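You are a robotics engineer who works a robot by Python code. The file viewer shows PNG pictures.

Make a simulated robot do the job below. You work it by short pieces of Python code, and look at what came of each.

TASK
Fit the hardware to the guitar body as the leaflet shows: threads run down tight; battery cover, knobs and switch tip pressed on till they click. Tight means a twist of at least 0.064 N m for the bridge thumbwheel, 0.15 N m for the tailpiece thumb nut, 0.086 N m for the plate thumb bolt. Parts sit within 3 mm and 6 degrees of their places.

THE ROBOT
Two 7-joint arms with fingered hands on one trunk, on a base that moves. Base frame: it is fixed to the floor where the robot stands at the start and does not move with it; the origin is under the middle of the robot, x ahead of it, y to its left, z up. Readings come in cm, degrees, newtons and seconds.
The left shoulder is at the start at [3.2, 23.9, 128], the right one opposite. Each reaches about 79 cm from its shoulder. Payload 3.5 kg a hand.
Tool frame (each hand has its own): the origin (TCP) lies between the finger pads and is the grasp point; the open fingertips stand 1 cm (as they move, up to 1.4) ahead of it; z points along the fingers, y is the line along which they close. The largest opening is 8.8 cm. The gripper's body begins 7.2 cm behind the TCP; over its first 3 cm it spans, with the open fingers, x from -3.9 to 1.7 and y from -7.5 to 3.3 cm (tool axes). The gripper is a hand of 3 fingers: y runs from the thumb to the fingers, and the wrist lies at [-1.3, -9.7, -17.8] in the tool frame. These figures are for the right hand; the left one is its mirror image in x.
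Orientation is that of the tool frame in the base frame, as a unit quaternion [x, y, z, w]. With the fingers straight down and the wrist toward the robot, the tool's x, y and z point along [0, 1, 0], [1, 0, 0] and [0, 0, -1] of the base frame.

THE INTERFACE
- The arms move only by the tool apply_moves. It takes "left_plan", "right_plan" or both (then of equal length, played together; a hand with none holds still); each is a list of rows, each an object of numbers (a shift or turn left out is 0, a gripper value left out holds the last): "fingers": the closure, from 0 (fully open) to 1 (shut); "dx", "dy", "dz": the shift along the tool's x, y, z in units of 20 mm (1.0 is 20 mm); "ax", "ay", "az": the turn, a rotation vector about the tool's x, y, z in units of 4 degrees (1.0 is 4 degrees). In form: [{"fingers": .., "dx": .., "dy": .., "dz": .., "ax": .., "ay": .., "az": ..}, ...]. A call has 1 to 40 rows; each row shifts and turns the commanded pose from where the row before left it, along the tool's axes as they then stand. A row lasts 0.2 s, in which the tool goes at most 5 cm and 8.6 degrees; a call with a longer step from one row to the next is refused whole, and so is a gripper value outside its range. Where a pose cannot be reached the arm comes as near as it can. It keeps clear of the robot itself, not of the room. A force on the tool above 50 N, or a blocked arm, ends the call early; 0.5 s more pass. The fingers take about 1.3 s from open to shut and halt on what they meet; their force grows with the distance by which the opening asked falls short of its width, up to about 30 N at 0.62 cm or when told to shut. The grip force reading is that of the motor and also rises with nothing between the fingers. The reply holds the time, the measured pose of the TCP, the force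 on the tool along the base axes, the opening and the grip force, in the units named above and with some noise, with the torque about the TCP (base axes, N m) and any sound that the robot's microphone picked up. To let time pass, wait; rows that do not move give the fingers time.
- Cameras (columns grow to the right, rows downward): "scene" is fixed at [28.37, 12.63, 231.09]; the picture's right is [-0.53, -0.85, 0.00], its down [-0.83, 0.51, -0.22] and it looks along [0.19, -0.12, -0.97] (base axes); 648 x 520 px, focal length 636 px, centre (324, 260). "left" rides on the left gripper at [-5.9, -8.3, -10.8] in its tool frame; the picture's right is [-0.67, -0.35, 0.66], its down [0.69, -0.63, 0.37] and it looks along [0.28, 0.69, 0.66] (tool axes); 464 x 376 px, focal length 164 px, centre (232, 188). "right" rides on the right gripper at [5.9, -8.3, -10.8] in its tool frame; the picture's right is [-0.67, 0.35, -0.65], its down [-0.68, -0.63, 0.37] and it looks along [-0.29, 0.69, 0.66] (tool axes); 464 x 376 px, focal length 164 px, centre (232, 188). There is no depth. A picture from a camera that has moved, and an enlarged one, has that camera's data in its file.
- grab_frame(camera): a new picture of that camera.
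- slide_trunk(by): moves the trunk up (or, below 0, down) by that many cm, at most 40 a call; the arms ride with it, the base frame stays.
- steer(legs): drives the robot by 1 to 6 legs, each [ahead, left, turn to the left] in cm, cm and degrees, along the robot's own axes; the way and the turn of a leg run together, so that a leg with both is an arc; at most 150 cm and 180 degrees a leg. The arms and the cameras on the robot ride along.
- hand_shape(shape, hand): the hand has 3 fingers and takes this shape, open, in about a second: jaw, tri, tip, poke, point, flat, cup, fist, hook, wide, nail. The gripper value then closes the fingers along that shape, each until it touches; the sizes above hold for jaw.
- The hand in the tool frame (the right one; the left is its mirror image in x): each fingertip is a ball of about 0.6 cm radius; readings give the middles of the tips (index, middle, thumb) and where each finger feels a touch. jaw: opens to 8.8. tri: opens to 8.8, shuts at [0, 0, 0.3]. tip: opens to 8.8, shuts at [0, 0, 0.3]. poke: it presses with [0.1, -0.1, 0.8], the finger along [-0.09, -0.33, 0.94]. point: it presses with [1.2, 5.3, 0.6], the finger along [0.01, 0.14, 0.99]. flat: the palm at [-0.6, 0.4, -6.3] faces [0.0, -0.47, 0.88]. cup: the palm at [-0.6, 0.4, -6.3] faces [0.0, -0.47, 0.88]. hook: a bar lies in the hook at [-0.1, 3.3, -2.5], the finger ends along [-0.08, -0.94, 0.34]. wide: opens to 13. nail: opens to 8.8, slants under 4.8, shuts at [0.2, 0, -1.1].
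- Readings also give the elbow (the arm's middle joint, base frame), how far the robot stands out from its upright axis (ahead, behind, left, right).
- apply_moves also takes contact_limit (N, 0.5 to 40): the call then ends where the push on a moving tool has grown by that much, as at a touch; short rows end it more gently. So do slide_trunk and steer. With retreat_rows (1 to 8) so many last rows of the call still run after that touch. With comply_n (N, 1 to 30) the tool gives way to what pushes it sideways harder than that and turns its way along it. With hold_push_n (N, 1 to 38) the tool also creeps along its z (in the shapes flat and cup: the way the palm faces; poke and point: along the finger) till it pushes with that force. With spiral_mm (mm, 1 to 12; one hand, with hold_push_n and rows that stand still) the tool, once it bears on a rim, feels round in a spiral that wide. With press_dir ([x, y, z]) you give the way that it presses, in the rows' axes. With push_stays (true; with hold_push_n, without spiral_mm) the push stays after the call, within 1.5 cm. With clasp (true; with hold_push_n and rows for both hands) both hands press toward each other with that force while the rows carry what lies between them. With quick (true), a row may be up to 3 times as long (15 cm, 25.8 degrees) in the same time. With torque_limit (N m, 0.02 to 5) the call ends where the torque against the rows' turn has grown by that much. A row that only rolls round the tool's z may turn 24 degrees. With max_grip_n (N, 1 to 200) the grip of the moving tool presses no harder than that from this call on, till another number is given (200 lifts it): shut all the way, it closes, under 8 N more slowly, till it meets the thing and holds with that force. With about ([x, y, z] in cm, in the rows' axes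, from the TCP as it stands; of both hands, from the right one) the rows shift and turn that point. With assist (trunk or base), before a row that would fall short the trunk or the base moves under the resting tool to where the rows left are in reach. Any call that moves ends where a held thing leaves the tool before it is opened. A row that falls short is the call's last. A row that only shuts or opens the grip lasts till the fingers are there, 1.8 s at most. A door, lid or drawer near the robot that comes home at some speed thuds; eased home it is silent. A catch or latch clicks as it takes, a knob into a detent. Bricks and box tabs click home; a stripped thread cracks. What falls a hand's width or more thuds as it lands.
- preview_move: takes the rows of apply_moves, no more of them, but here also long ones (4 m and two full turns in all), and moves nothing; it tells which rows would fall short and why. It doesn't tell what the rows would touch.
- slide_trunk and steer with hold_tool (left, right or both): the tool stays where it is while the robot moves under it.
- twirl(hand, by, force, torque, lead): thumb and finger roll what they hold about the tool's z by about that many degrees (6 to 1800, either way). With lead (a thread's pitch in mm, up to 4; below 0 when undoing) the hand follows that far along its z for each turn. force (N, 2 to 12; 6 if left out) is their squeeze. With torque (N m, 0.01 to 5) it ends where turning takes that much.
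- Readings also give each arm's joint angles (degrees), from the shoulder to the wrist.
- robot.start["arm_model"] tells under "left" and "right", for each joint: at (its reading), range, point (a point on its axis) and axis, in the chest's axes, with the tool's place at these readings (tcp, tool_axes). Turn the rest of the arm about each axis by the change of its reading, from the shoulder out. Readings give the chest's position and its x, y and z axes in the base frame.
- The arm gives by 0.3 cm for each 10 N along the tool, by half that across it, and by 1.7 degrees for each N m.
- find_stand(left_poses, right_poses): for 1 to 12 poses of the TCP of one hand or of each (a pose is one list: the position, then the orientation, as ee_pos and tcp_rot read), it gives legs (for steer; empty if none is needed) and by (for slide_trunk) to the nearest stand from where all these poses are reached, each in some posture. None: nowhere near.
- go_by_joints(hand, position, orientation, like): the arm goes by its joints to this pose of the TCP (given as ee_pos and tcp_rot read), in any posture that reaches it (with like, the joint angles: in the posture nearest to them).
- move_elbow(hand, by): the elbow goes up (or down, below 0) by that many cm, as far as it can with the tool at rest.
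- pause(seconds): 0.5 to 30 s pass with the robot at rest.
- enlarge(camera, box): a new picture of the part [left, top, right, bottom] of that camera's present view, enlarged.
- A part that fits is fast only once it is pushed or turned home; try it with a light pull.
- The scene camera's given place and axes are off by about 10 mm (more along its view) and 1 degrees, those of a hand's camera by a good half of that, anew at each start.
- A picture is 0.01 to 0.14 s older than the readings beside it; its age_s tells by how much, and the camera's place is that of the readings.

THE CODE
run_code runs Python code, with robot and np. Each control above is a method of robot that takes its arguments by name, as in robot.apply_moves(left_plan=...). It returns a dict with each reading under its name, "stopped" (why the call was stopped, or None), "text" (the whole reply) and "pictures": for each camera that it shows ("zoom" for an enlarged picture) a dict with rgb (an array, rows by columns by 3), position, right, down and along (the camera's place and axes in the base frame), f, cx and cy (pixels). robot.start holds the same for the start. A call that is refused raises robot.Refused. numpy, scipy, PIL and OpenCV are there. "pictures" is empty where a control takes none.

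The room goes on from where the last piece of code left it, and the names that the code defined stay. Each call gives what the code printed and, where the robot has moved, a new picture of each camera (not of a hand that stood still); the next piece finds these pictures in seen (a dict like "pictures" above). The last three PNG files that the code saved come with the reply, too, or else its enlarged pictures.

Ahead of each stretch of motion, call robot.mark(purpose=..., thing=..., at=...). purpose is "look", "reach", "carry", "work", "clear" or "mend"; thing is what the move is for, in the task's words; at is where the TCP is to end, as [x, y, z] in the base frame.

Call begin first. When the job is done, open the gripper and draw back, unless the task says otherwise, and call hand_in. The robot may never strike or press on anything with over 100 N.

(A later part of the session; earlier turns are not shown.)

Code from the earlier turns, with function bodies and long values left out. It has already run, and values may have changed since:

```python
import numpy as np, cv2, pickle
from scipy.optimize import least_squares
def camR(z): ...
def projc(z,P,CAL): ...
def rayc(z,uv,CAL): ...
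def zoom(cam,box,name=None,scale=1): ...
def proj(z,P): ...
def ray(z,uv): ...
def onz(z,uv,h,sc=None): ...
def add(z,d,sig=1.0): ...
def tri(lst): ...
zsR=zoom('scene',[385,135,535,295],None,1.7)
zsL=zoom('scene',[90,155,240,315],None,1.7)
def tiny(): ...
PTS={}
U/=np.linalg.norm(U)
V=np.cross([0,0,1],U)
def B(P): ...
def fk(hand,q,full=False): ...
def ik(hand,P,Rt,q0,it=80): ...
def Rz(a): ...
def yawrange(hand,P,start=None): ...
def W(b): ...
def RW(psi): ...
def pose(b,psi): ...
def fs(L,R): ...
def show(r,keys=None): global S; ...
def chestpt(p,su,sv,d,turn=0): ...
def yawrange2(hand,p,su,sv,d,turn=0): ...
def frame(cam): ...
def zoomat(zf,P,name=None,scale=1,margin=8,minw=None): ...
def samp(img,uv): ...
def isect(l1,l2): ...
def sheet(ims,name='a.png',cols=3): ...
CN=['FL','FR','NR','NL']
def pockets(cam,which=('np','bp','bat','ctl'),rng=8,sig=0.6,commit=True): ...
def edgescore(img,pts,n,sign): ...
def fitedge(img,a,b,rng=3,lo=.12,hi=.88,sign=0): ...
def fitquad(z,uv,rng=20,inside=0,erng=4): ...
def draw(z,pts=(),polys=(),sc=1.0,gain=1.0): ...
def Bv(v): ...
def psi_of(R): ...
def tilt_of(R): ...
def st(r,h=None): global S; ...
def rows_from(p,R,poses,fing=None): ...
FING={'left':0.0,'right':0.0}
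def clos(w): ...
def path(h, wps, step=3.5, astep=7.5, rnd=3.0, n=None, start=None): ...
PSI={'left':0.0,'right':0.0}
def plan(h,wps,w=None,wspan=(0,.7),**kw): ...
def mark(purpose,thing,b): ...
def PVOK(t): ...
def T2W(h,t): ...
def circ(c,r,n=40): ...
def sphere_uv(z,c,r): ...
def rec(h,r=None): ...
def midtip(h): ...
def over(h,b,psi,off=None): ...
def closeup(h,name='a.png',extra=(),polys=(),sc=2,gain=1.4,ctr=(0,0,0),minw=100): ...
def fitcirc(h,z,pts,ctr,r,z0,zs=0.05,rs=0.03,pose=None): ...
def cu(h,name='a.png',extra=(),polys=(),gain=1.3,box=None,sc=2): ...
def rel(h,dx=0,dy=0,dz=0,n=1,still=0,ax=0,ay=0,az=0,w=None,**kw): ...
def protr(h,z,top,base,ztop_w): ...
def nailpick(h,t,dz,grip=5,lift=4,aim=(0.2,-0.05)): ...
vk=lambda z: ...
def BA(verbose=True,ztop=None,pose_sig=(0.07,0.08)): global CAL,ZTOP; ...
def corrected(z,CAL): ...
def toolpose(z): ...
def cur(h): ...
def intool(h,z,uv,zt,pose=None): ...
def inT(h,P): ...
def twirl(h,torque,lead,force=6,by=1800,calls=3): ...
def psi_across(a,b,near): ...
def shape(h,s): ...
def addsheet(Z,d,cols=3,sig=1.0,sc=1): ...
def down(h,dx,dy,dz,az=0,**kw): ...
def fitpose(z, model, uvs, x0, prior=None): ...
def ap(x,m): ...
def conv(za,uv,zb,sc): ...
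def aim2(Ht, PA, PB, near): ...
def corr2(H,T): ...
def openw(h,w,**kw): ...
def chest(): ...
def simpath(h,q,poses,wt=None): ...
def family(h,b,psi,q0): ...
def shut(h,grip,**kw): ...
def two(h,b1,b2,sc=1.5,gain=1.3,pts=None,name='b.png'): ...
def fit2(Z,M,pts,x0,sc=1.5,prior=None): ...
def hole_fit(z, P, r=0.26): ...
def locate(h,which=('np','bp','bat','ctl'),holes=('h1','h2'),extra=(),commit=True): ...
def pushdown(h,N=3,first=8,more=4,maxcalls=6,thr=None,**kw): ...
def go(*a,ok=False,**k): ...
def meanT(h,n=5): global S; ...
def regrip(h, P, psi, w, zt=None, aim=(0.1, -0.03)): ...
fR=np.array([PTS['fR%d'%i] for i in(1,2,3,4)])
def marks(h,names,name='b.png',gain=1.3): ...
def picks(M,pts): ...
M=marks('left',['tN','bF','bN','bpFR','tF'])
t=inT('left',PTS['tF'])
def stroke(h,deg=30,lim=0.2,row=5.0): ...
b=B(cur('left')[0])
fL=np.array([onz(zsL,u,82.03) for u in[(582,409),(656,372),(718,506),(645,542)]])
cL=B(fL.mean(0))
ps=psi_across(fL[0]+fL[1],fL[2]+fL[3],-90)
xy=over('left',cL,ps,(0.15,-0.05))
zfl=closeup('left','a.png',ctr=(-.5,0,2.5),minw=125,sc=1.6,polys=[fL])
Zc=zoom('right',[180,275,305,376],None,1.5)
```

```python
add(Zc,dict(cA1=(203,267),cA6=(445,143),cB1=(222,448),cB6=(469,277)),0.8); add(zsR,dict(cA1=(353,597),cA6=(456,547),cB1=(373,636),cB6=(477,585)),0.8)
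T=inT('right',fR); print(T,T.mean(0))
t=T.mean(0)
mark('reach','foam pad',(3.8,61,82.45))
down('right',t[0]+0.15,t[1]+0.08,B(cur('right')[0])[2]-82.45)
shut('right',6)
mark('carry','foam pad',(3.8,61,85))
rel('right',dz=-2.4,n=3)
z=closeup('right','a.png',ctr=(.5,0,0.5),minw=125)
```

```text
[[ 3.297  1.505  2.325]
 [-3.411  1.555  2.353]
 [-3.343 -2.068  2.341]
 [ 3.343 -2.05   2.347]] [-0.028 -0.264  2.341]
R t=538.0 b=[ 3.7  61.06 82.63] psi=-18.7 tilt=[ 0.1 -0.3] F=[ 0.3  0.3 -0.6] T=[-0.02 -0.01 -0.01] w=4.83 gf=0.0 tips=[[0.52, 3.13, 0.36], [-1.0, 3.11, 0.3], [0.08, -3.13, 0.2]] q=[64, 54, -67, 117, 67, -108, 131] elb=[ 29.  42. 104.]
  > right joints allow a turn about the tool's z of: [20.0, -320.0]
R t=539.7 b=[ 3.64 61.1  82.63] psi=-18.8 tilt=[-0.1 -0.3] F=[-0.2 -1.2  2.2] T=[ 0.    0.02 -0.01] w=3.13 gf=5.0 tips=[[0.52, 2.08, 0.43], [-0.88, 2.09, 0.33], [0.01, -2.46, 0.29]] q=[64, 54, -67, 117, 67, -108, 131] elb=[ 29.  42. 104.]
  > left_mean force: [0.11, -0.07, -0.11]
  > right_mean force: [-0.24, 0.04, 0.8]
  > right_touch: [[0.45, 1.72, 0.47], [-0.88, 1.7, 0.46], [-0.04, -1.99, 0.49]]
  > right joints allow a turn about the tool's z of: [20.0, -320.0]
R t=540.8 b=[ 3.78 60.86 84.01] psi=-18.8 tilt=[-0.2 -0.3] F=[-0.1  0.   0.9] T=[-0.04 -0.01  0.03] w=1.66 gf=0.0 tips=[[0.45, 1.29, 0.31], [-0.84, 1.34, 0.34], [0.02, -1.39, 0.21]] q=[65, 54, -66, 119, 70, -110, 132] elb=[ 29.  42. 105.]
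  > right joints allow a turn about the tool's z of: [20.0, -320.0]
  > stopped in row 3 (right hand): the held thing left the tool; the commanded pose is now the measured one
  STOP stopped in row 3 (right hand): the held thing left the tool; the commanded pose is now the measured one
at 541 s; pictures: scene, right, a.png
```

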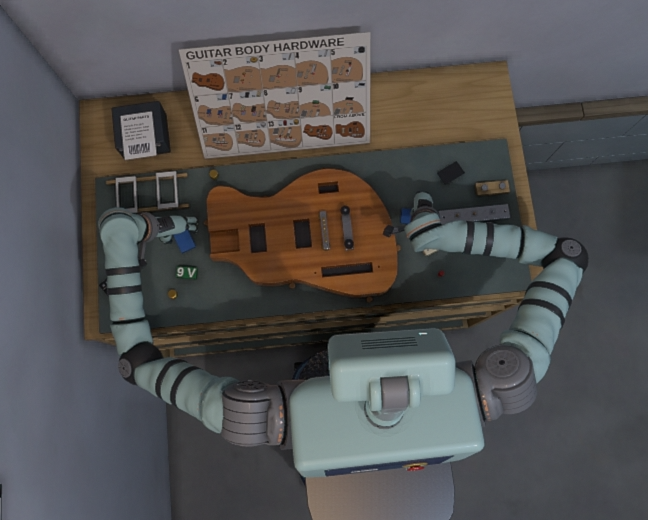

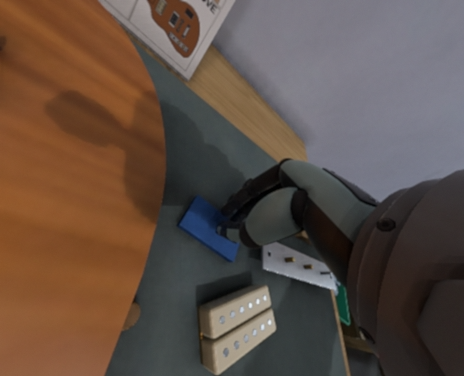

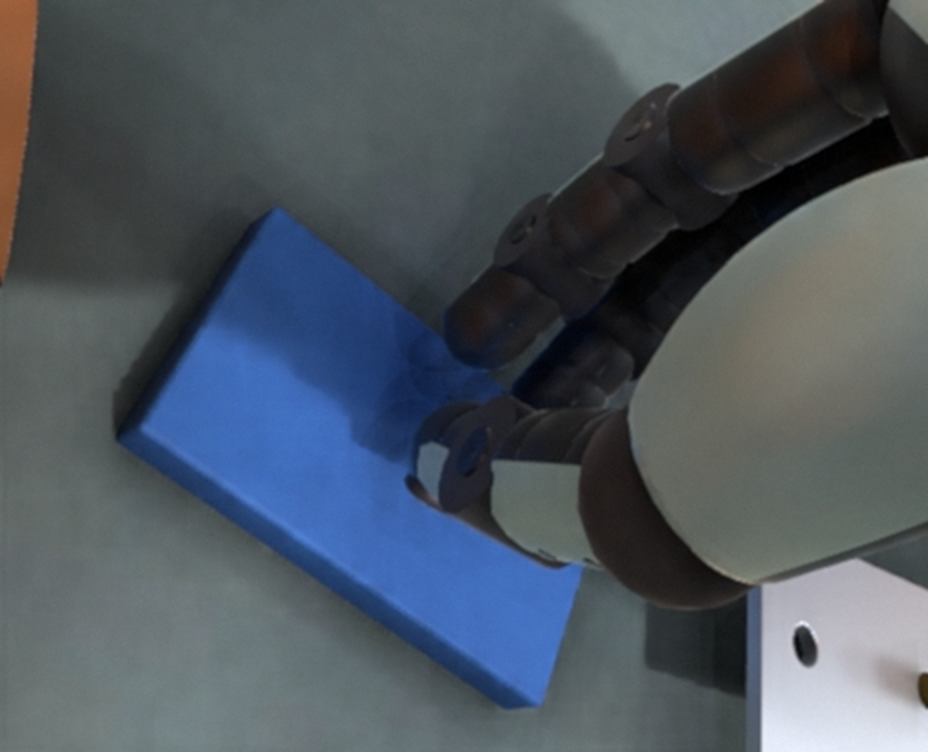

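```python
mark('mend','foam pad',(3.8,61,80.9))
zq=z
P4=np.array([onz(zq,u,82.03) for u in[(276,207),(141,430),(541,706)]]); print(inT('right',P4))
cF=(P4[0]+P4[2])/2
shape('right','nail')
t=inT('right',cF); print(t)
rows=[dict(fingers=float(clos(4.6)),dx=float(t[0]-0.2)/2,dy=float(t[1]+0.05)/2,dz=0.3),dict(dz=0.2),dict(dz=0.2),dict(dz=0.1)]
st(robot.apply_moves(right_plan=rows),'right'); FING['right']=clos(4.6)
z=closeup('right','a.png',ctr=(.5,0,0.5),minw=125,sc=1.5)
```

```text
[[ 3.487  1.06   1.974]
 [ 3.205 -2.57   1.994]
 [-3.471 -2.107  1.983]]
R t=542.2 b=[ 3.79 60.86 84.01] psi=-18.8 tilt=[-0.2 -0.3] F=[-0.1 -0.5  1.2] T=[ 0.03 -0.01  0.02] w=7.83 gf=0.1 tips=[[0.05, 4.51, 0.21], [-0.66, -0.46, -3.67], [0.04, -4.68, 0.21]] q=[65, 54, -66, 119, 70, -110, 132] elb=[ 29.  42. 105.]
[ 0.017 -0.529  1.978]
R t=543.7 b=[ 3.61 60.39 82.43] psi=-18.7 tilt=[-0.1 -0.3] F=[ 0.3 -0.7 -0.7] T=[ 0.02  0.01 -0.03] w=4.73 gf=0.1 tips=[[-0.02, 2.8, -1.1], [-0.76, -0.34, -3.99], [0.02, -3.08, -0.88]] q=[63, 54, -67, 118, 67, -109, 132] elb=[ 29.  42. 104.]
  > right joints allow a turn about the tool's z of: [20.0, -320.0]
at 544 s; pictures: scene, right, a.png
```

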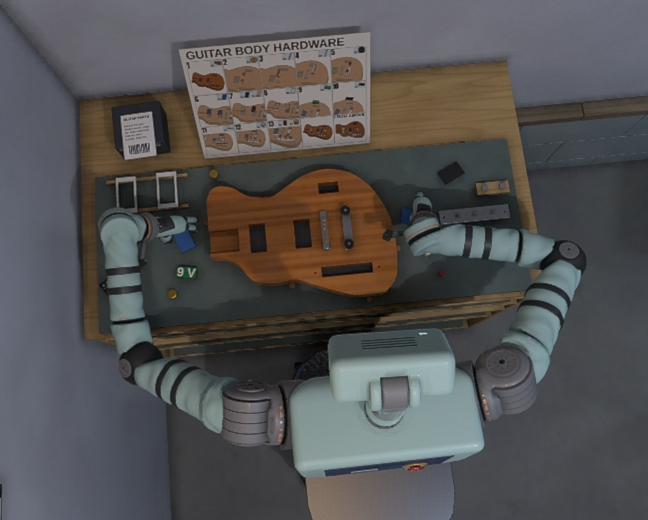

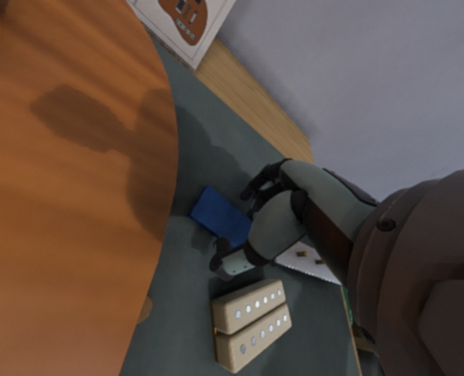

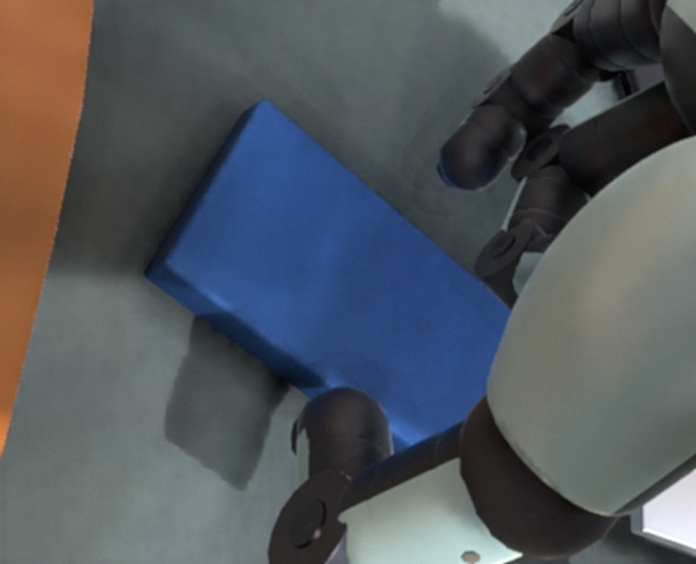

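```python
P2=np.array([onz(z,u,82.03) for u in[(266,99),(166,264)]]); T=inT('right',P2); print(T)
e=T[0]-T[1]; e/=np.linalg.norm(e); t=T.mean(0)-3.35*np.array([e[1],-e[0],0]); print(t)
def nailpick(h,t,dz,grip=5,lift=4,aim=(0.2,-0.05),az=0):
    ax=aim[0] if h=='right' else -aim[0]
    dx,dy=(t[0]-ax)/2,(t[1]-aim[1])/2
    rows=[dict(dx=float(dx)*.6,dy=float(dy)*.6,dz=float(dz)/2*.4,az=az/8),dict(dx=float(dx)*.4,dy=float(dy)*.4,dz=float(dz)/2*.4,az=az/8),dict(dz=float(dz)/2*.2)]; PSI[h]-=az
    robot.apply_moves(**{h+'_plan':rows})
    pushdown(h,3,first=5,more=3)
    if grip is None: return
    shut(h,grip,hold_push_n=3)
    if lift: rel(h,dz=-.8*lift,n=lift)
nailpick('right',t,82.43-81.2,grip=None,aim=(0.15,-0.1))
```

```text
[[ 3.575  1.644  0.388]
 [ 3.351 -2.027  0.407]]
[0.119 0.013 0.398]
R t=546.0 b=[ 3.66 60.57 81.01] psi=-18.7 tilt=[-0.  -0.3] F=[-0.4  0.4  4.3] T=[ 0.01 -0.02 -0.03] w=4.64 gf=0.1 tips=[[0.06, 2.95, -1.12], [-0.77, -0.32, -3.98], [-0.03, -2.98, -1.04]] q=[62, 53, -68, 117, 64, -106, 131] elb=[ 29.  41. 103.]
  > left_mean force: [-0.21, 0.33, -0.03]
  > right_mean force: [0.17, -0.2, 2.15]
  > right_touch: [[0.31, 2.67, -0.4], -, [-0.14, -2.61, -0.45]]
  > right joints allow a turn about the tool's z of: [30.0, -70.0]
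at 546 s; pictures: scene, right, 520_zoom.png
```

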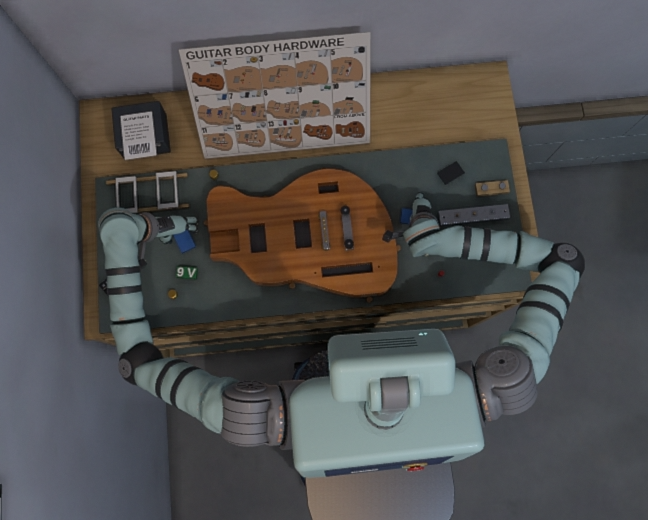

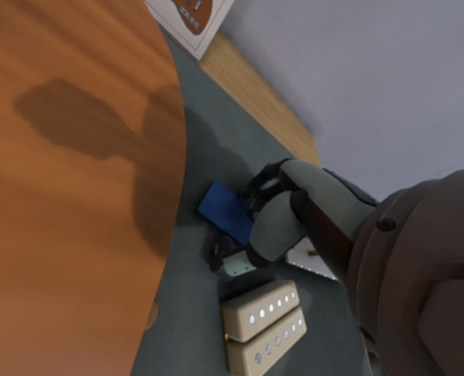

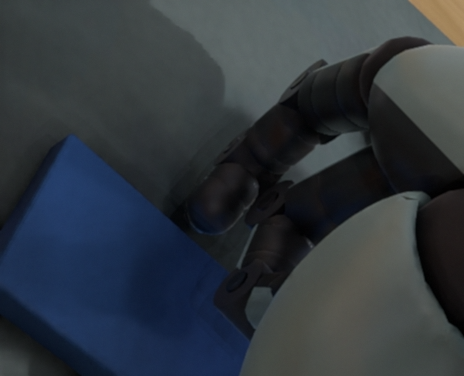

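```python
mark('carry','foam pad',(3.7,60.6,84))
shut('right',5,hold_push_n=3)
r=rel('right',dz=-3.2,n=4)
z=closeup('right','a.png',ctr=(.5,0,-0.3),minw=125)
```

```text
R t=547.1 b=[ 3.67 60.64 81.  ] psi=-18.7 tilt=[ 0.  -0.3] F=[ 0.4 -0.   1.3] T=[ 0.02  0.03 -0.03] w=3.57 gf=4.9 tips=[[0.13, 2.38, -1.11], [-0.77, -0.32, -3.98], [0.12, -2.43, -1.1]] q=[62, 53, -68, 117, 64, -106, 131] elb=[ 29.  41. 103.]
  > left_mean force: [-0.13, 0.07, -0.25]
  > right_mean force: [1.18, -1.24, 2.89]
  > right_touch: [[0.17, 1.77, -0.76], -, [0.09, -1.89, -1.07]]
  > right joints allow a turn about the tool's z of: [30.0, -70.0]
R t=548.4 b=[ 3.66 60.64 84.19] psi=-18.7 tilt=[-0.  -0.3] F=[-0.7 -0.2  0.1] T=[-0.01 -0.04  0.01] w=3.28 gf=5.0 tips=[[0.12, 2.17, -1.09], [-0.7, -0.13, -4.83], [0.22, -2.32, -1.15]] q=[65, 55, -66, 119, 70, -111, 132] elb=[ 29.  42. 104.]
  > right_touch: [[0.04, 1.84, -1.06], -, [0.2, -1.83, -1.21]]
  > right joints allow a turn about the tool's z of: [20.0, -320.0]
at 548 s; pictures: scene, right, a.png
```

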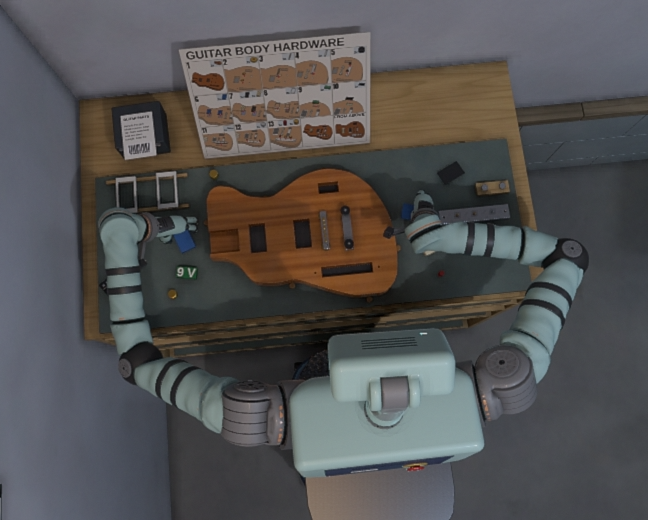

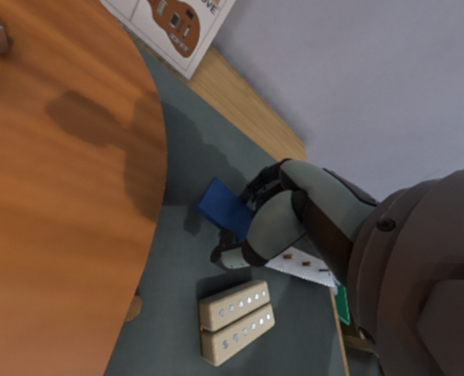

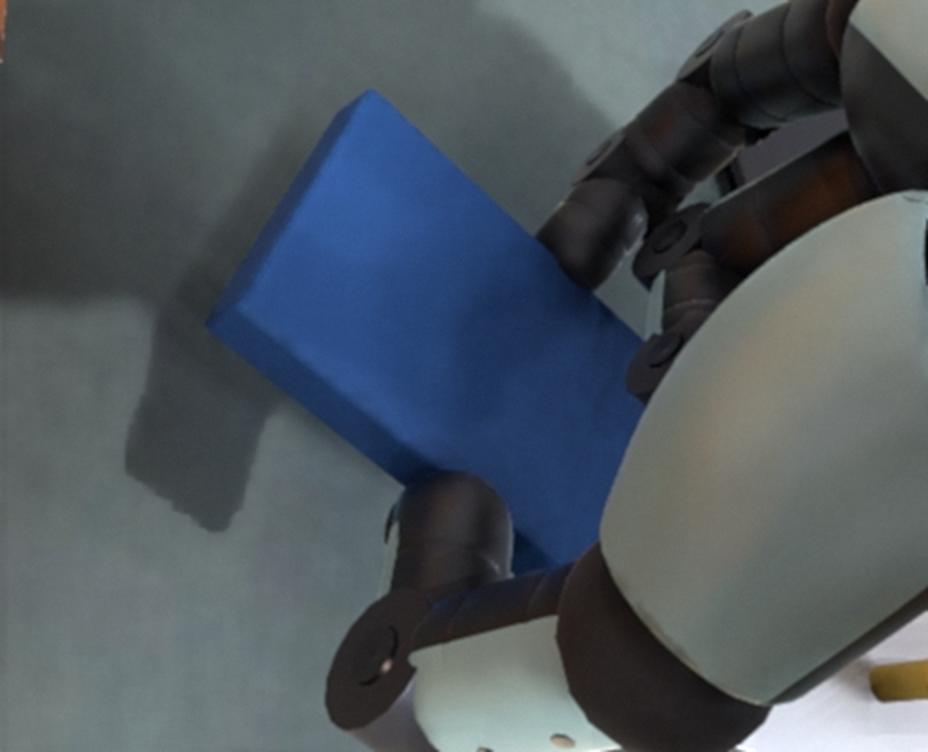

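```python
def intoolx(z,uv,x):
    p,R=toolpose(z); o,d=ray(z,np.array(uv)/z['scale']); o=R.T@(o-p); d=R.T@d; return o+d*(x-o[0])/d[0]
for n,uv,x in [('idxDIP',(603,155),.7),('idxDIPedge',(580,170),.7),('idxPIP',(708,45),.7),('idxPIPedge',(683,65),.7),('thumbIP',(378,650),.9),('thIPedge',(328,700),.9),('thIPedge2',(335,640),.9)]: print(n,intoolx(z,uv,x))
MF=[(3.35,1.82,0),(3.35,-1.82,0),(3.35,-1.82,.65)]
def fitlines(z,model,uvs,lines,x0,prior):
    # lines: list of (model point a, model point b, pixel) : the pixel lies on the edge a-b
    p,R=toolpose(z); sc=z['scale']; x0=np.array(x0,float); prior=np.array(prior,float)
    pr=lambda x,m: proj(z,p+ap(x,np.atleast_2d(m))@R.T)
    def f(x):
        r=[(pr(x,model)-np.array(uvs)/sc).ravel()] if len(model) else []
        for a,b,u in lines:
            A,Bb=pr(x,[a,b]); t=(Bb-A)/np.linalg.norm(Bb-A); d=np.array(u)/sc-A; r.append([t[0]*d[1]-t[1]*d[0]])
        return np.r_[np.concatenate(r)/0.9,(x-x0)/prior]
    s=least_squares(f,x0); sd=np.sqrt(np.diag(np.linalg.inv(s.jac.T@s.jac))); print('pose',s.x,'sd',sd,'res',np.round(s.fun[:-6]*.9,1)); return s.x
eF=((3.35,1.82,0),(-3.35,1.82,0)); eNb=((3.35,-1.82,.65),(-3.35,-1.82,.65))
xf=fitlines(z,MF,[(372,87),(236,309),(205,324)],[(*eF,(530,233)),(*eF,(640,338)),(*eNb,(400,484))],[.15,0,-1.1,0,0,0],[1,.1,.15,4,8,4])
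```

```text
idxDIP [ 0.7    3.423 -1.583]
idxDIPedge [ 0.7    3.344 -1.164]
idxPIP [ 0.7    4.991 -3.008]
idxPIPedge [ 0.7    4.81  -2.606]
thumbIP [ 0.9   -4.231 -1.895]
thIPedge [ 0.9   -4.68  -1.428]
thIPedge2 [ 0.9   -4.02  -1.034]
pose [ 0.36  -0.007 -1.093 -0.656  0.751 -2.641] sd [0.025 0.065 0.087 0.816 0.719 0.434] res [ 0.5 -0.2 -0.1 -0.4 -0.4  0.7 -0.5 -0.   0.6]
at 548 s; pictures: none, as the robot has not moved
```

```python
def pocket(k):
    Q=np.array([PTS[k+c] for c in CN]); c=Q.mean(0); return c
GY=-0.17
gv=Rz(GY)@V; gu=Rz(GY)@U
def aimpart(x,L,zb,c,axis,near,sgn=1):
    H=ap(x,[(L,0,zb),(-L,0,zb)]); return aim2(H,c+sgn*L*axis,c-sgn*L*axis,near)
m,a=aimpart(xf,3.35,.65,pocket('np'),gv,90,-1); print(m,a)
mark('carry','foam pad',(m[0],m[1],m[2]+1))
go('right',[(3,60.5,90.5,-10),(m[0]+3,m[1],90.5,a-3),(m[0],m[1],m[2]+1.2,a)],rnd=3)
locate('right',which=('bp','ctl','bat'))
z=closeup('right','a.png',ctr=(.5,0,0.3),minw=125,polys=[np.array([PTS['np'+c] for c in CN])])
```

```text
[-34.983  58.641  85.027] 87.18457670475618
R t=552.5 b=[-34.78  58.48  86.15] psi=87.4 tilt=[-0.4  0.1] F=[ 0.2 -0.   0.1] T=[-0.01  0.02  0.  ] w=3.2 gf=5.4 tips=[[0.12, 2.17, -1.09], [-0.7, -0.13, -4.83], [0.11, -2.3, -1.12]] q=[82, 1, -59, 59, 94, -68, -2] elb=[  1.  46. 103.]
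  > right_touch: [[0.07, 1.85, -1.13], -, [0.11, -1.94, -1.07]]
  > right joints allow a turn about the tool's z of: [90.0, -30.0]
no features
at 553 s; pictures: scene, right, a.png
```

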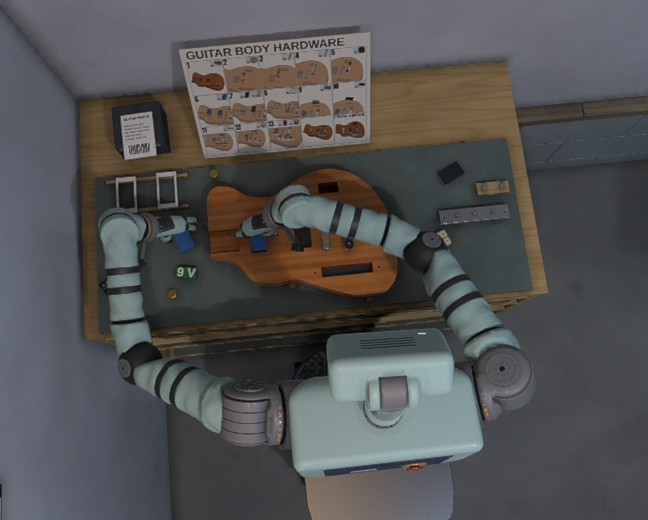

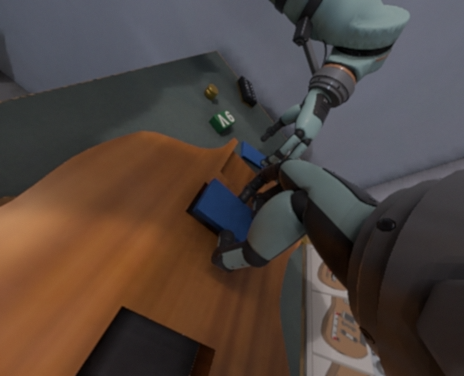

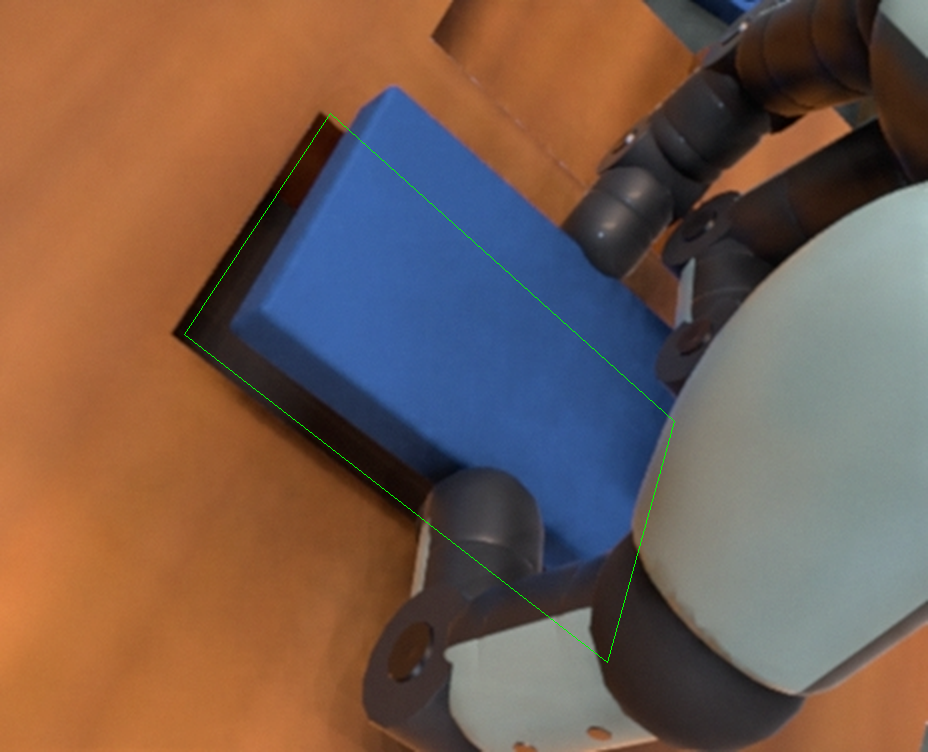

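```python
zp_=z
M=marks('right',['npNL','npNR','bpNL','bpFL'])
xf=fitlines(zp_,MF,[(396,84),(261,305),(229,325)],[(*eF,(558,229)),(*eF,(670,332)),(*eNb,(425,480))],[.15,0,-1.1,0,0,0],[1,.1,.1,3,8,4])
```

```text
pose [ 0.339 -0.116 -1.104 -0.048 -0.471 -2.591] sd [0.023 0.054 0.073 0.733 0.701 0.42 ] res [ 0.4 -0.1 -0.5  0.6  0.1 -0.3 -0.6 -0.2  1.1]
at 553 s; pictures: b.png
```

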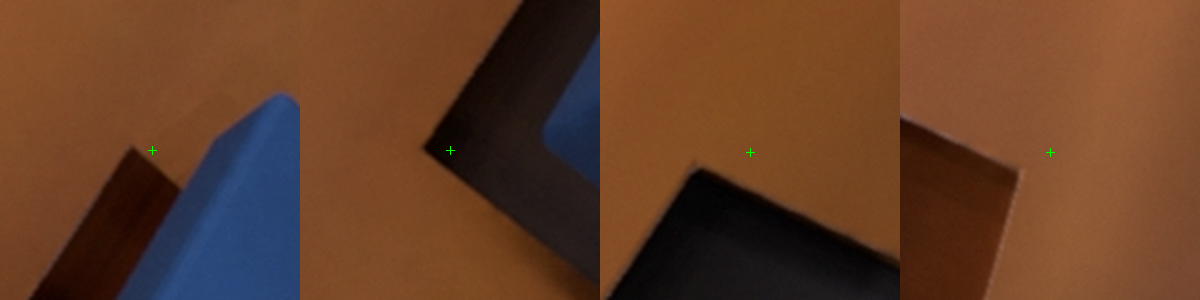

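```python
locate('right',which=(),holes=(),extra=picks(M,[(131,146),(422,148),(695,162),(1022,171)]))
def corrpart(h,x,L,zb,c,axis,sgn):
    H=ap(x,[(L,0,zb),(-L,0,zb)]); T=inT(h,[c+sgn*L*axis,c-sgn*L*axis]); d,az=corr2(H,T); print('corr',d,az); return d,az
d,az=corrpart('right',xf,3.35,.65,pocket('np'),gv,-1)
assert np.abs(d[:2]).max()<.6 and abs(az)<3
mark('carry','foam pad',(-35,58.6,85.05))
down('right',d[0],d[1],d[2]-0.25,az=az)
pushdown('right',2,first=4,more=3,maxcalls=2)
z=closeup('right','a.png',ctr=(.5,0,0.0),minw=125,sc=1.5)
```

```text
locate right 4 corr [ 0.122  0.046  0.106  0.055  0.001 -0.009] res {'npNL': 0.3, 'npNR': 0.3, 'bpNL': 1.0, 'bpFL': 0.8}
corr [0.018 0.226 1.133] 0.1748319160003291
R t=553.2 b=[-35.18  58.65  85.26] psi=86.8 tilt=[-0.3  0.1] F=[-0.2 -0.6  0.3] T=[ 0.03 -0.02  0.  ] w=3.23 gf=4.6 tips=[[0.12, 2.17, -1.09], [-0.7, -0.13, -4.83], [0.11, -2.3, -1.12]] q=[82, 0, -59, 57, 93, -67, -3] elb=[  1.  46. 103.]
  > right_touch: [[0.09, 1.77, -1.11], -, [0.09, -1.88, -1.12]]
  > right joints allow a turn about the tool's z of: [90.0, -20.0]
R t=555.0 b=[-35.21  58.64  85.17] psi=86.9 tilt=[-0.3  0.1] F=[-1.3 -0.8  1.9] T=[0.   0.07 0.  ] w=3.26 gf=5.0 tips=[[0.12, 2.17, -1.09], [-0.7, -0.13, -4.83], [0.11, -2.3, -1.12]] q=[82, 0, -59, 57, 93, -67, -3] elb=[  1.  46. 103.]
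  > left_mean force: [-0.37, 0.01, -0.24]
  > right_mean force: [0.15, 1.03, 1.96]
  > right_touch: [[0.19, 1.91, -0.85], -, [0.19, -1.89, -1.11]]
  > right joints allow a turn about the tool's z of: [90.0, -20.0]
at 555 s; pictures: scene, right, a.png
```

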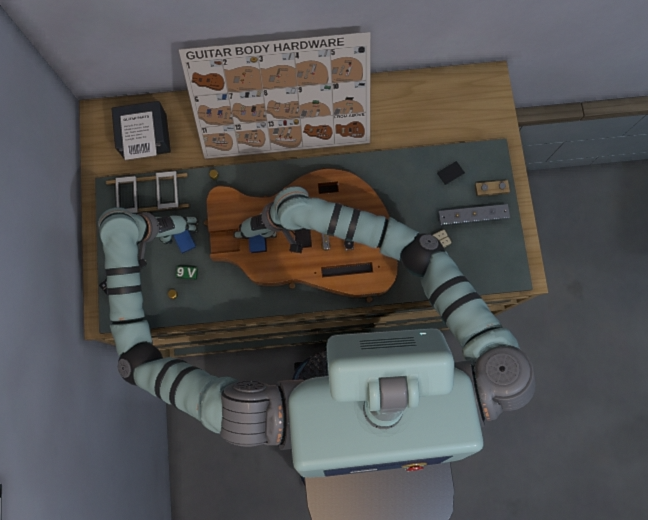

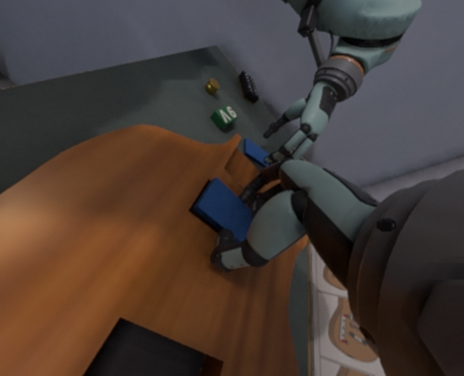

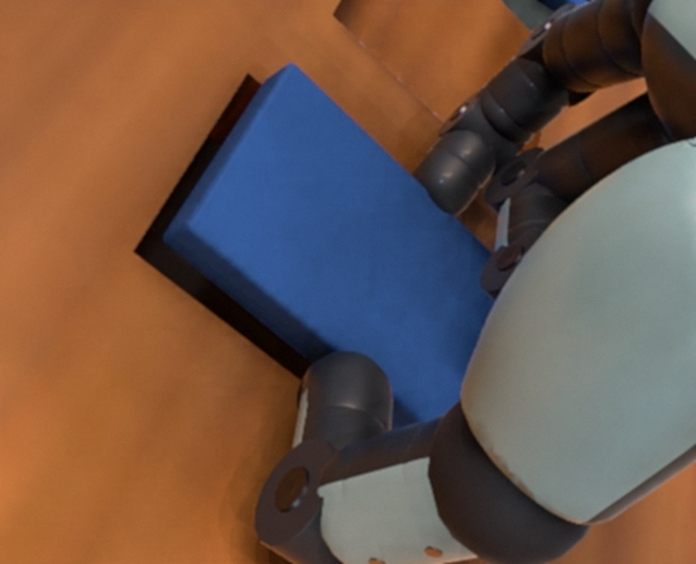

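```python
for n,uv,zt in [('pkNL',(248,73),-.4),('pkNR',(134,251),-.4),('pkR',(300,376),-.4),('padNRb',(164,241),-.45),('padRb',(308,358),-.45),('padNLt',(291,62),-1.1),('padLt',(412,173),-1.1),('padLt2',(490,247),-1.1)]: print(n,intool('right',z,uv,zt))
tiny()
```

```text
pkNL [ 4.078  1.494 -0.4  ]
pkNR [ 3.872 -2.379 -0.4  ]
pkR [ 0.727 -2.185 -0.4  ]
padNRb [ 3.619 -1.984 -0.45 ]
padRb [ 0.765 -1.894 -0.45 ]
padNLt [ 3.758  1.69  -1.1  ]
padLt [ 0.86   1.839 -1.1  ]
padLt2 [-1.224  1.9   -1.1  ]
at 555 s; pictures: t.png
```

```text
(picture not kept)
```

```python
robot.apply_moves(right_plan=[dict(dz=-.05,dy=-0.06),dict(dy=-0.065,dx=0.03),dict(dz=0.03)])
pushdown('right',1.5,first=4,more=3,maxcalls=1)
z=closeup('right','a.png',ctr=(.5,0,0.0),minw=125,sc=1.5)
```

```text
R t=556.9 b=[-35.05  58.47  85.09] psi=86.9 tilt=[-0.4  0.1] F=[-0.5  1.3  1. ] T=[-0.01  0.05 -0.03] w=3.26 gf=5.0 tips=[[0.12, 2.17, -1.09], [-0.7, -0.13, -4.83], [0.11, -2.3, -1.12]] q=[81, 1, -59, 58, 93, -67, -2] elb=[  1.  46. 103.]
  > left_mean force: [0.29, 0.21, 0.48]
  > right_mean force: [0.21, 0.19, 1.77]
  > right_touch: [[0.19, 1.85, -0.88], -, [0.17, -1.89, -1.01]]
  > right joints allow a turn about the tool's z of: [90.0, -30.0]
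at 557 s; pictures: scene, a.png
```

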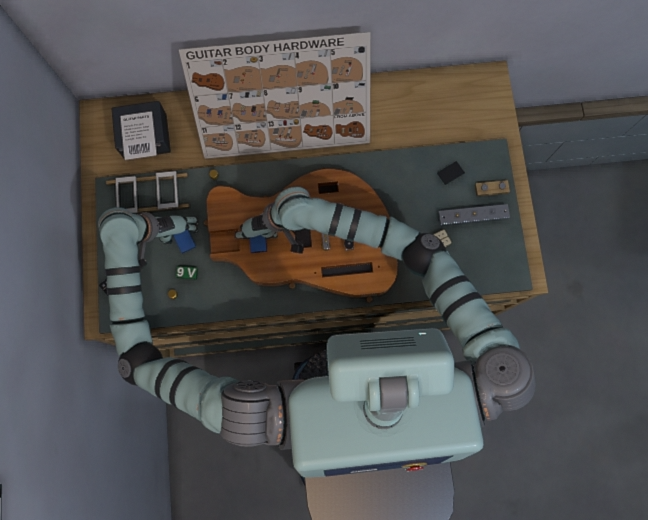

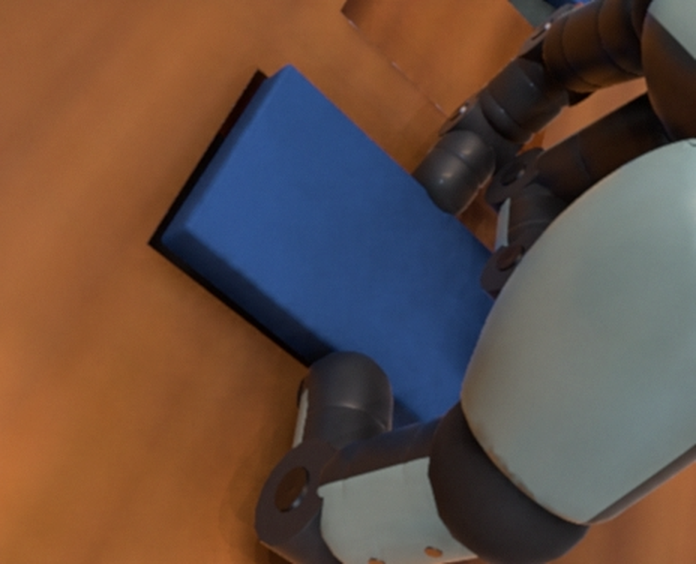

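```python
mark('clear','foam pad',(-35,58.5,89))
openw('right',4.4)
z=closeup('right','a.png',ctr=(.5,0,0.0),minw=125,sc=1.3,gain=1.8)
```

```text
R t=558.4 b=[-34.93  58.64  85.27] psi=86.8 tilt=[-0.2  0.1] F=[-1.  -0.   2.7] T=[-0.02 -0.08 -0.05] w=4.51 gf=0.2 tips=[[0.04, 2.8, -1.11], [-0.7, -0.13, -4.83], [-0.1, -3.02, -1.13]] q=[81, 0, -59, 58, 93, -67, -3] elb=[  1.  46. 103.]
  > left_mean force: [-0.2, -0.13, 0.19]
  > right_mean force: [0.46, 0.4, 2.43]
  > right_touch: [-, -, [-0.31, -2.63, -0.34]]
  > right joints allow a turn about the tool's z of: [90.0, -30.0]
at 558 s; pictures: scene, right, a.png
```

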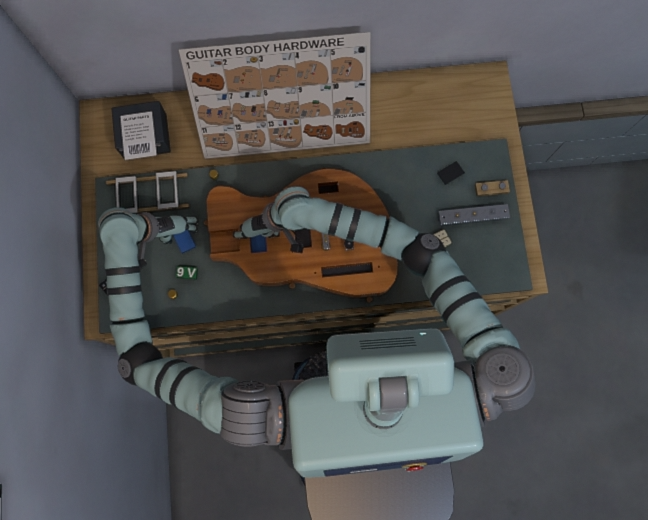

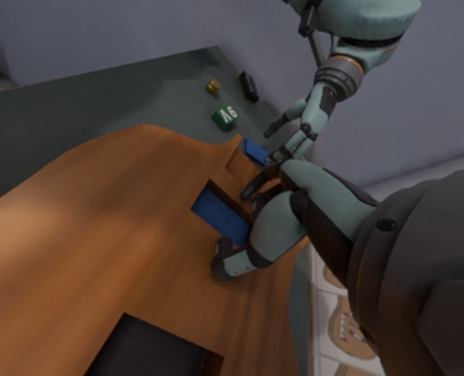

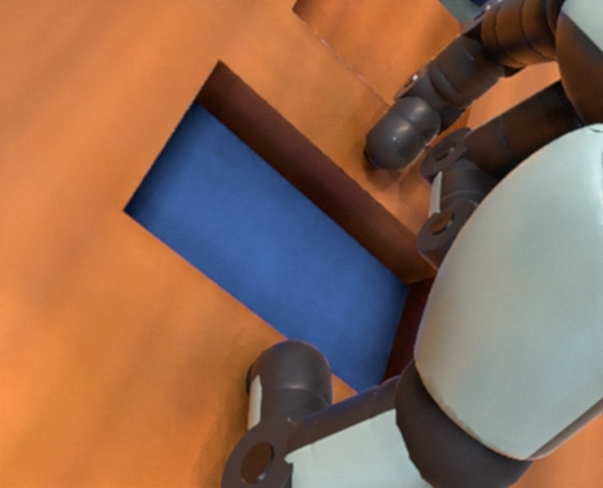

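```python
# depth to the pad's top from the corner below npNL
a_=intool('right',z,(219,60),-.36); e=[np.linalg.norm(intool('right',z,(197,102),q)[:2]-a_[:2]) for q in np.linspace(0,2.5,51)]; print('depth',np.linspace(0,2.5,51)[np.argmin(e)]+.36,min(e))
sd=BA(False)
for n in('cA1','cA6','cB1','cB6'): print(n,B(PTS[n]),sd[n])
cC=B(np.mean([PTS[n] for n in('cA1','cA6','cB1','cB6')],0)); ps=psi_across(PTS['cA1']+PTS['cB1'],PTS['cA6']+PTS['cB6'],0); print(cC,ps)
b=B(cur('right')[0]); go('right',[(b[0],b[1],90.5,87)],step=3)
shape('right','jaw')
xy=over('right',cC,ps,(-0.15,-0.05))
mark('reach','cream pickup',(*xy,86))
go('right',[(xy[0]-3,xy[1]+.4,91.5,ps+5),(*xy,89,ps),(*xy,86.2,ps)],w=5.2)
P2=np.array([onz(zfl,u,82.03) for u in[(439,127),(563,287),(181,370)]]); T=inT('left',P2); print(T)
e=T[2]-T[0]; e/=np.linalg.norm(e); t=T[:2].mean(0)+3.35*e; print(t,np.degrees(np.arctan2(e[1],e[0])))
mark('reach','foam pad',(-53.2,61.1,82.35))
nailpick('left',t,B(cur('left')[0])[2]-82.65,grip=None,aim=(-0.15,-0.05))
zl_=closeup('left','a.png',ctr=(-.5,0,0.5),minw=125,sc=1.3)
```

```text
depth 1.26 0.4223802974760188
cA1 [ 4.585 53.433 83.356] [0.055 0.076 0.176]
cA6 [ 9.39  55.229 83.358] [0.053 0.086 0.144]
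cB1 [ 5.238 51.655 83.378] [0.059 0.066 0.156]
cB6 [10.067 53.454 83.322] [0.055 0.08  0.138]
[ 7.32  53.443 83.353] 20.461162837185384
R t=559.7 b=[-35.02  58.53  90.37] psi=87.3 tilt=[-0.1  0. ] F=[ 1.1 -0.   0.4] T=[-0.01 -0.04 -0.02] w=4.37 gf=0.0 tips=[[0.04, 2.8, -1.11], [-0.68, -0.28, -3.98], [0.01, -2.95, -1.08]] q=[86, 2, -57, 61, 97, -73, 2] elb=[  1.  47. 106.]
  > right joints allow a turn about the tool's z of: [100.0, -30.0]
R t=560.6 b=[-35.01  58.54  90.34] psi=87.3 tilt=[-0.1  0. ] F=[-0.4  0.1 -0.1] T=[ 0.    0.   -0.01] w=7.94 gf=0.1 tips=[[0.47, 4.7, 0.3], [-0.92, 4.3, 0.34], [0.08, -4.89, 0.24]] q=[86, 2, -57, 61, 97, -73, 1] elb=[  1.  47. 106.]
R t=564.9 b=[ 7.32 53.4  86.29] psi=20.5 tilt=[0.4 0.1] F=[ 0.3  0.3 -0.2] T=[ 0.02  0.02 -0.01] w=5.24 gf=0.0 tips=[[0.5, 3.18, 0.28], [-0.9, 3.21, 0.33], [0.04, -3.33, 0.31]] q=[49, 77, -53, 136, 62, -73, 79] elb=[ 38.  32. 108.]
  > right joints allow a turn about the tool's z of: [50.0, -290.0]
[[-3.188  1.607  2.572]
 [-3.141 -1.991  2.559]
 [ 3.565  1.64   2.586]]
[ 0.185 -0.176  2.572] 0.2834774698037563
L t=567.4 b=[-53.14  61.12  82.21] psi=-69.5 tilt=[0.1 0.3] F=[-0.9  1.6  4. ] T=[-0.06  0.03 -0.01] w=4.99 gf=0.1 tips=[[-0.53, 3.09, 0.32], [0.94, 2.96, 0.28], [-0.04, -3.14, 0.29]] q=[30, 53, 0, 77, 119, -106, -34] elb=[-60.  30.  96.]
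  > left_mean force: [0.57, 0.16, 1.48]
  > left_touch: [[-0.76, 3.37, 1.02], [0.61, 3.02, 1.1], [-0.31, -3.59, 0.94]]
  > right_mean force: [0.07, -0.11, -0.15]
  > left joints allow a turn about the tool's z of: [190.0, -230.0]
at 567 s; pictures: scene, right, left, a.png
```

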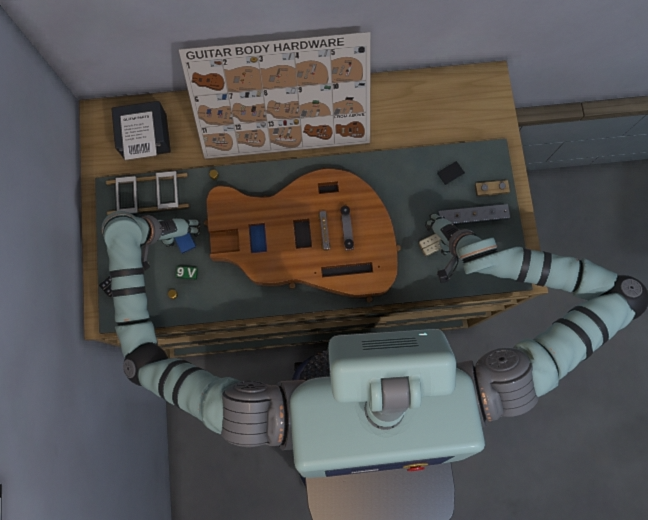

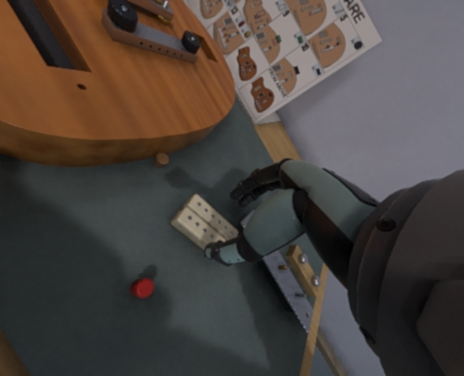

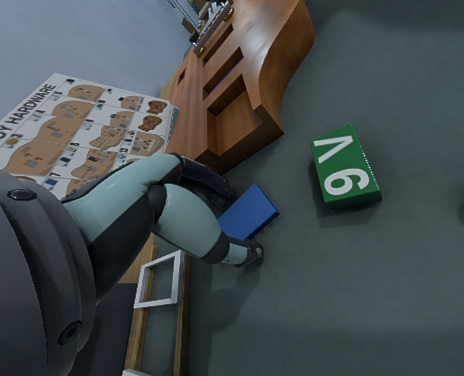

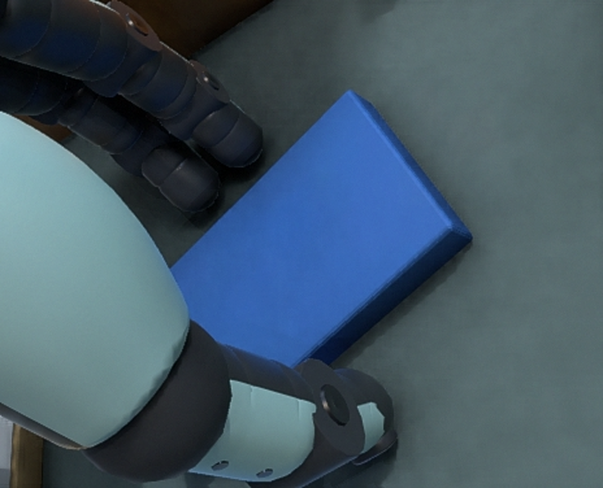

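```python
mark('carry','foam pad',(-53.2,61.1,85))
shut('left',5,hold_push_n=3)
r=rel('left',dz=-3.2,n=4)
z=closeup('left','a.png',ctr=(-.5,0,0.5),minw=125)
```

```text
L t=569.4 b=[-53.05  61.13  82.22] psi=-69.5 tilt=[0.3 0.2] F=[1.4 0.4 2.6] T=[ 0.01 -0.06  0.04] w=3.07 gf=5.4 tips=[[-0.57, 1.89, 0.38], [0.91, 2.03, 0.31], [0.01, -2.53, 0.26]] q=[30, 53, 0, 77, 120, -106, -34] elb=[-60.  30.  96.]
  > left_mean force: [0.23, -2.48, 4.03]
  > left_touch: [[-0.61, 1.64, 0.58], [0.85, 1.52, 0.3], [0.01, -2.27, 0.39]]
  > right_mean force: [-0.53, -0.14, 0.09]
  > left joints allow a turn about the tool's z of: [190.0, -230.0]
L t=570.7 b=[-53.1   61.    85.42] psi=-69.7 tilt=[0.1 0.2] F=[-0.9  0.3  0.4] T=[-0.    0.01  0.  ] w=3.06 gf=5.0 tips=[[-0.57, 1.89, 0.38], [0.91, 2.03, 0.31], [-0.05, -2.63, 0.23]] q=[31, 56, 0, 80, 124, -108, -30] elb=[-60.  30.  98.]
  > left_touch: [[-0.54, 1.49, 0.41], [0.9, 1.48, 0.2], [-0.07, -2.13, 0.32]]
  > left joints allow a turn about the tool's z of: [70.0, -140.0]
at 571 s; pictures: scene, left, a.png
```

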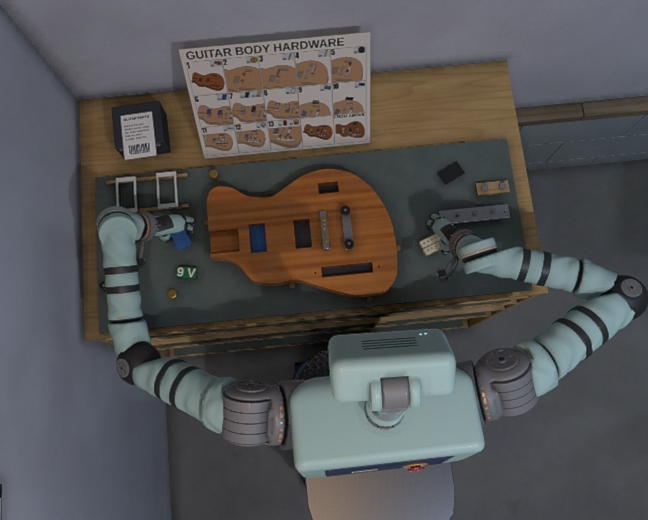

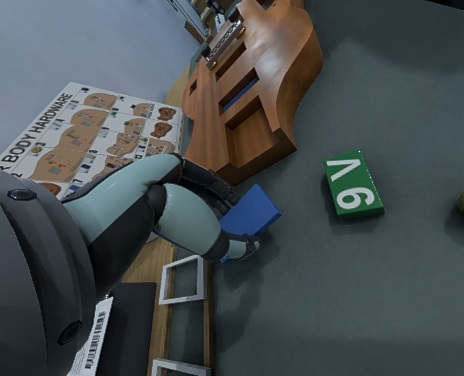

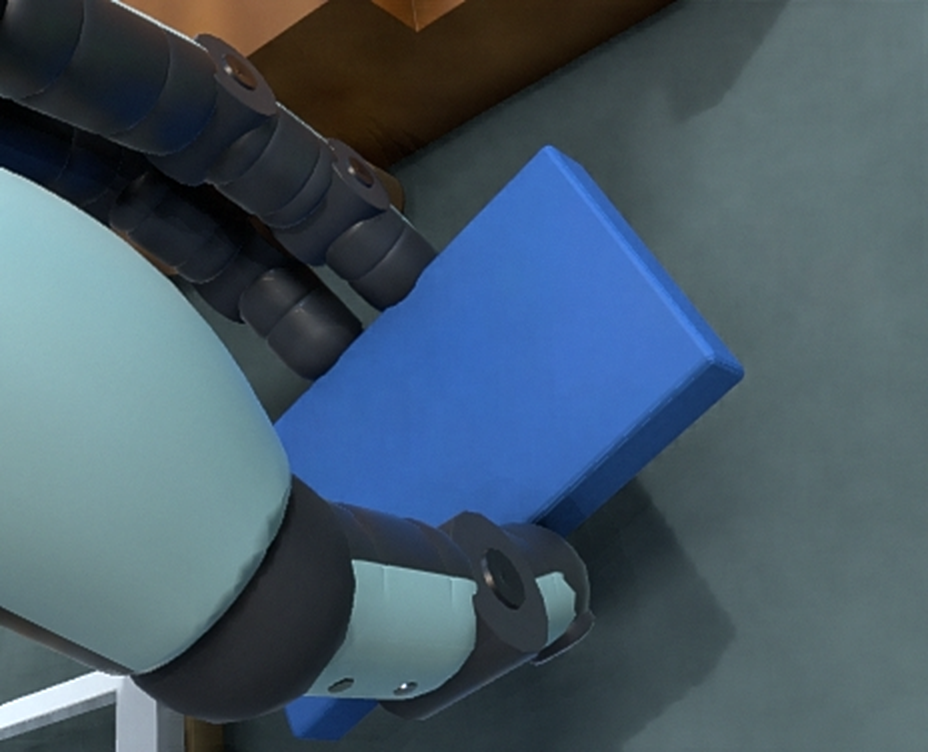

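```python
MFL=[(-3.35,1.82,0),(-3.35,-1.82,0),(-3.35,-1.82,.65),(3.35,-1.82,0),(3.35,-1.82,.65)]
xf=fitlines(z,MFL,[(549,143),(714,359),(746,373),(291,736),(338,742)],[(*eF,(275,425))],[.15,-.3,0.25,0,0,0],[1,.1,.12,4,8,4])
m,a=aimpart(xf,3.35,.65,pocket('bp'),gv,-90,1); print(m,a)
mark('carry','foam pad',(m[0],m[1],m[2]+1))
go('left',[(-52.5,61,91,-72),(m[0]-2,m[1],91,a),(m[0],m[1],m[2]+1.0,a)],rnd=2.5,step=3)
z=closeup('left','a.png',ctr=(-.5,0,1.0),minw=125,polys=[np.array([PTS['bp'+c] for c in CN])])
M=marks('left',['bpNR','bpNL','bN','npNR','npFR'])
```

```text
pose [ 0.164 -0.459  0.178  0.702 -1.031 -0.455] sd [0.021 0.027 0.041 0.546 0.52  0.305] res [ 0.2 -0.   0.1 -0.6 -0.6  0.5  2.1  0.6 -2.1 -0.8 -0.3]
[-23.829  58.075  86.298] -90.63105495437941
L t=574.4 b=[-23.96  58.09  87.14] psi=-90.7 tilt=[ 0.2 -0.1] F=[ 0.3 -0.7  0.2] T=[-0.   -0.02 -0.01] w=3.06 gf=5.3 tips=[[-0.57, 1.89, 0.38], [0.91, 2.03, 0.31], [-0.05, -2.63, 0.23]] q=[47, 37, -25, 101, 112, -105, -7] elb=[-51.  39.  95.]
  > left_touch: [[-0.47, 1.5, 0.37], [0.93, 1.51, 0.34], [-0.06, -2.24, 0.36]]
  > left joints allow a turn about the tool's z of: [90.0, -110.0]
at 574 s; pictures: scene, left, a.png, b.png
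```

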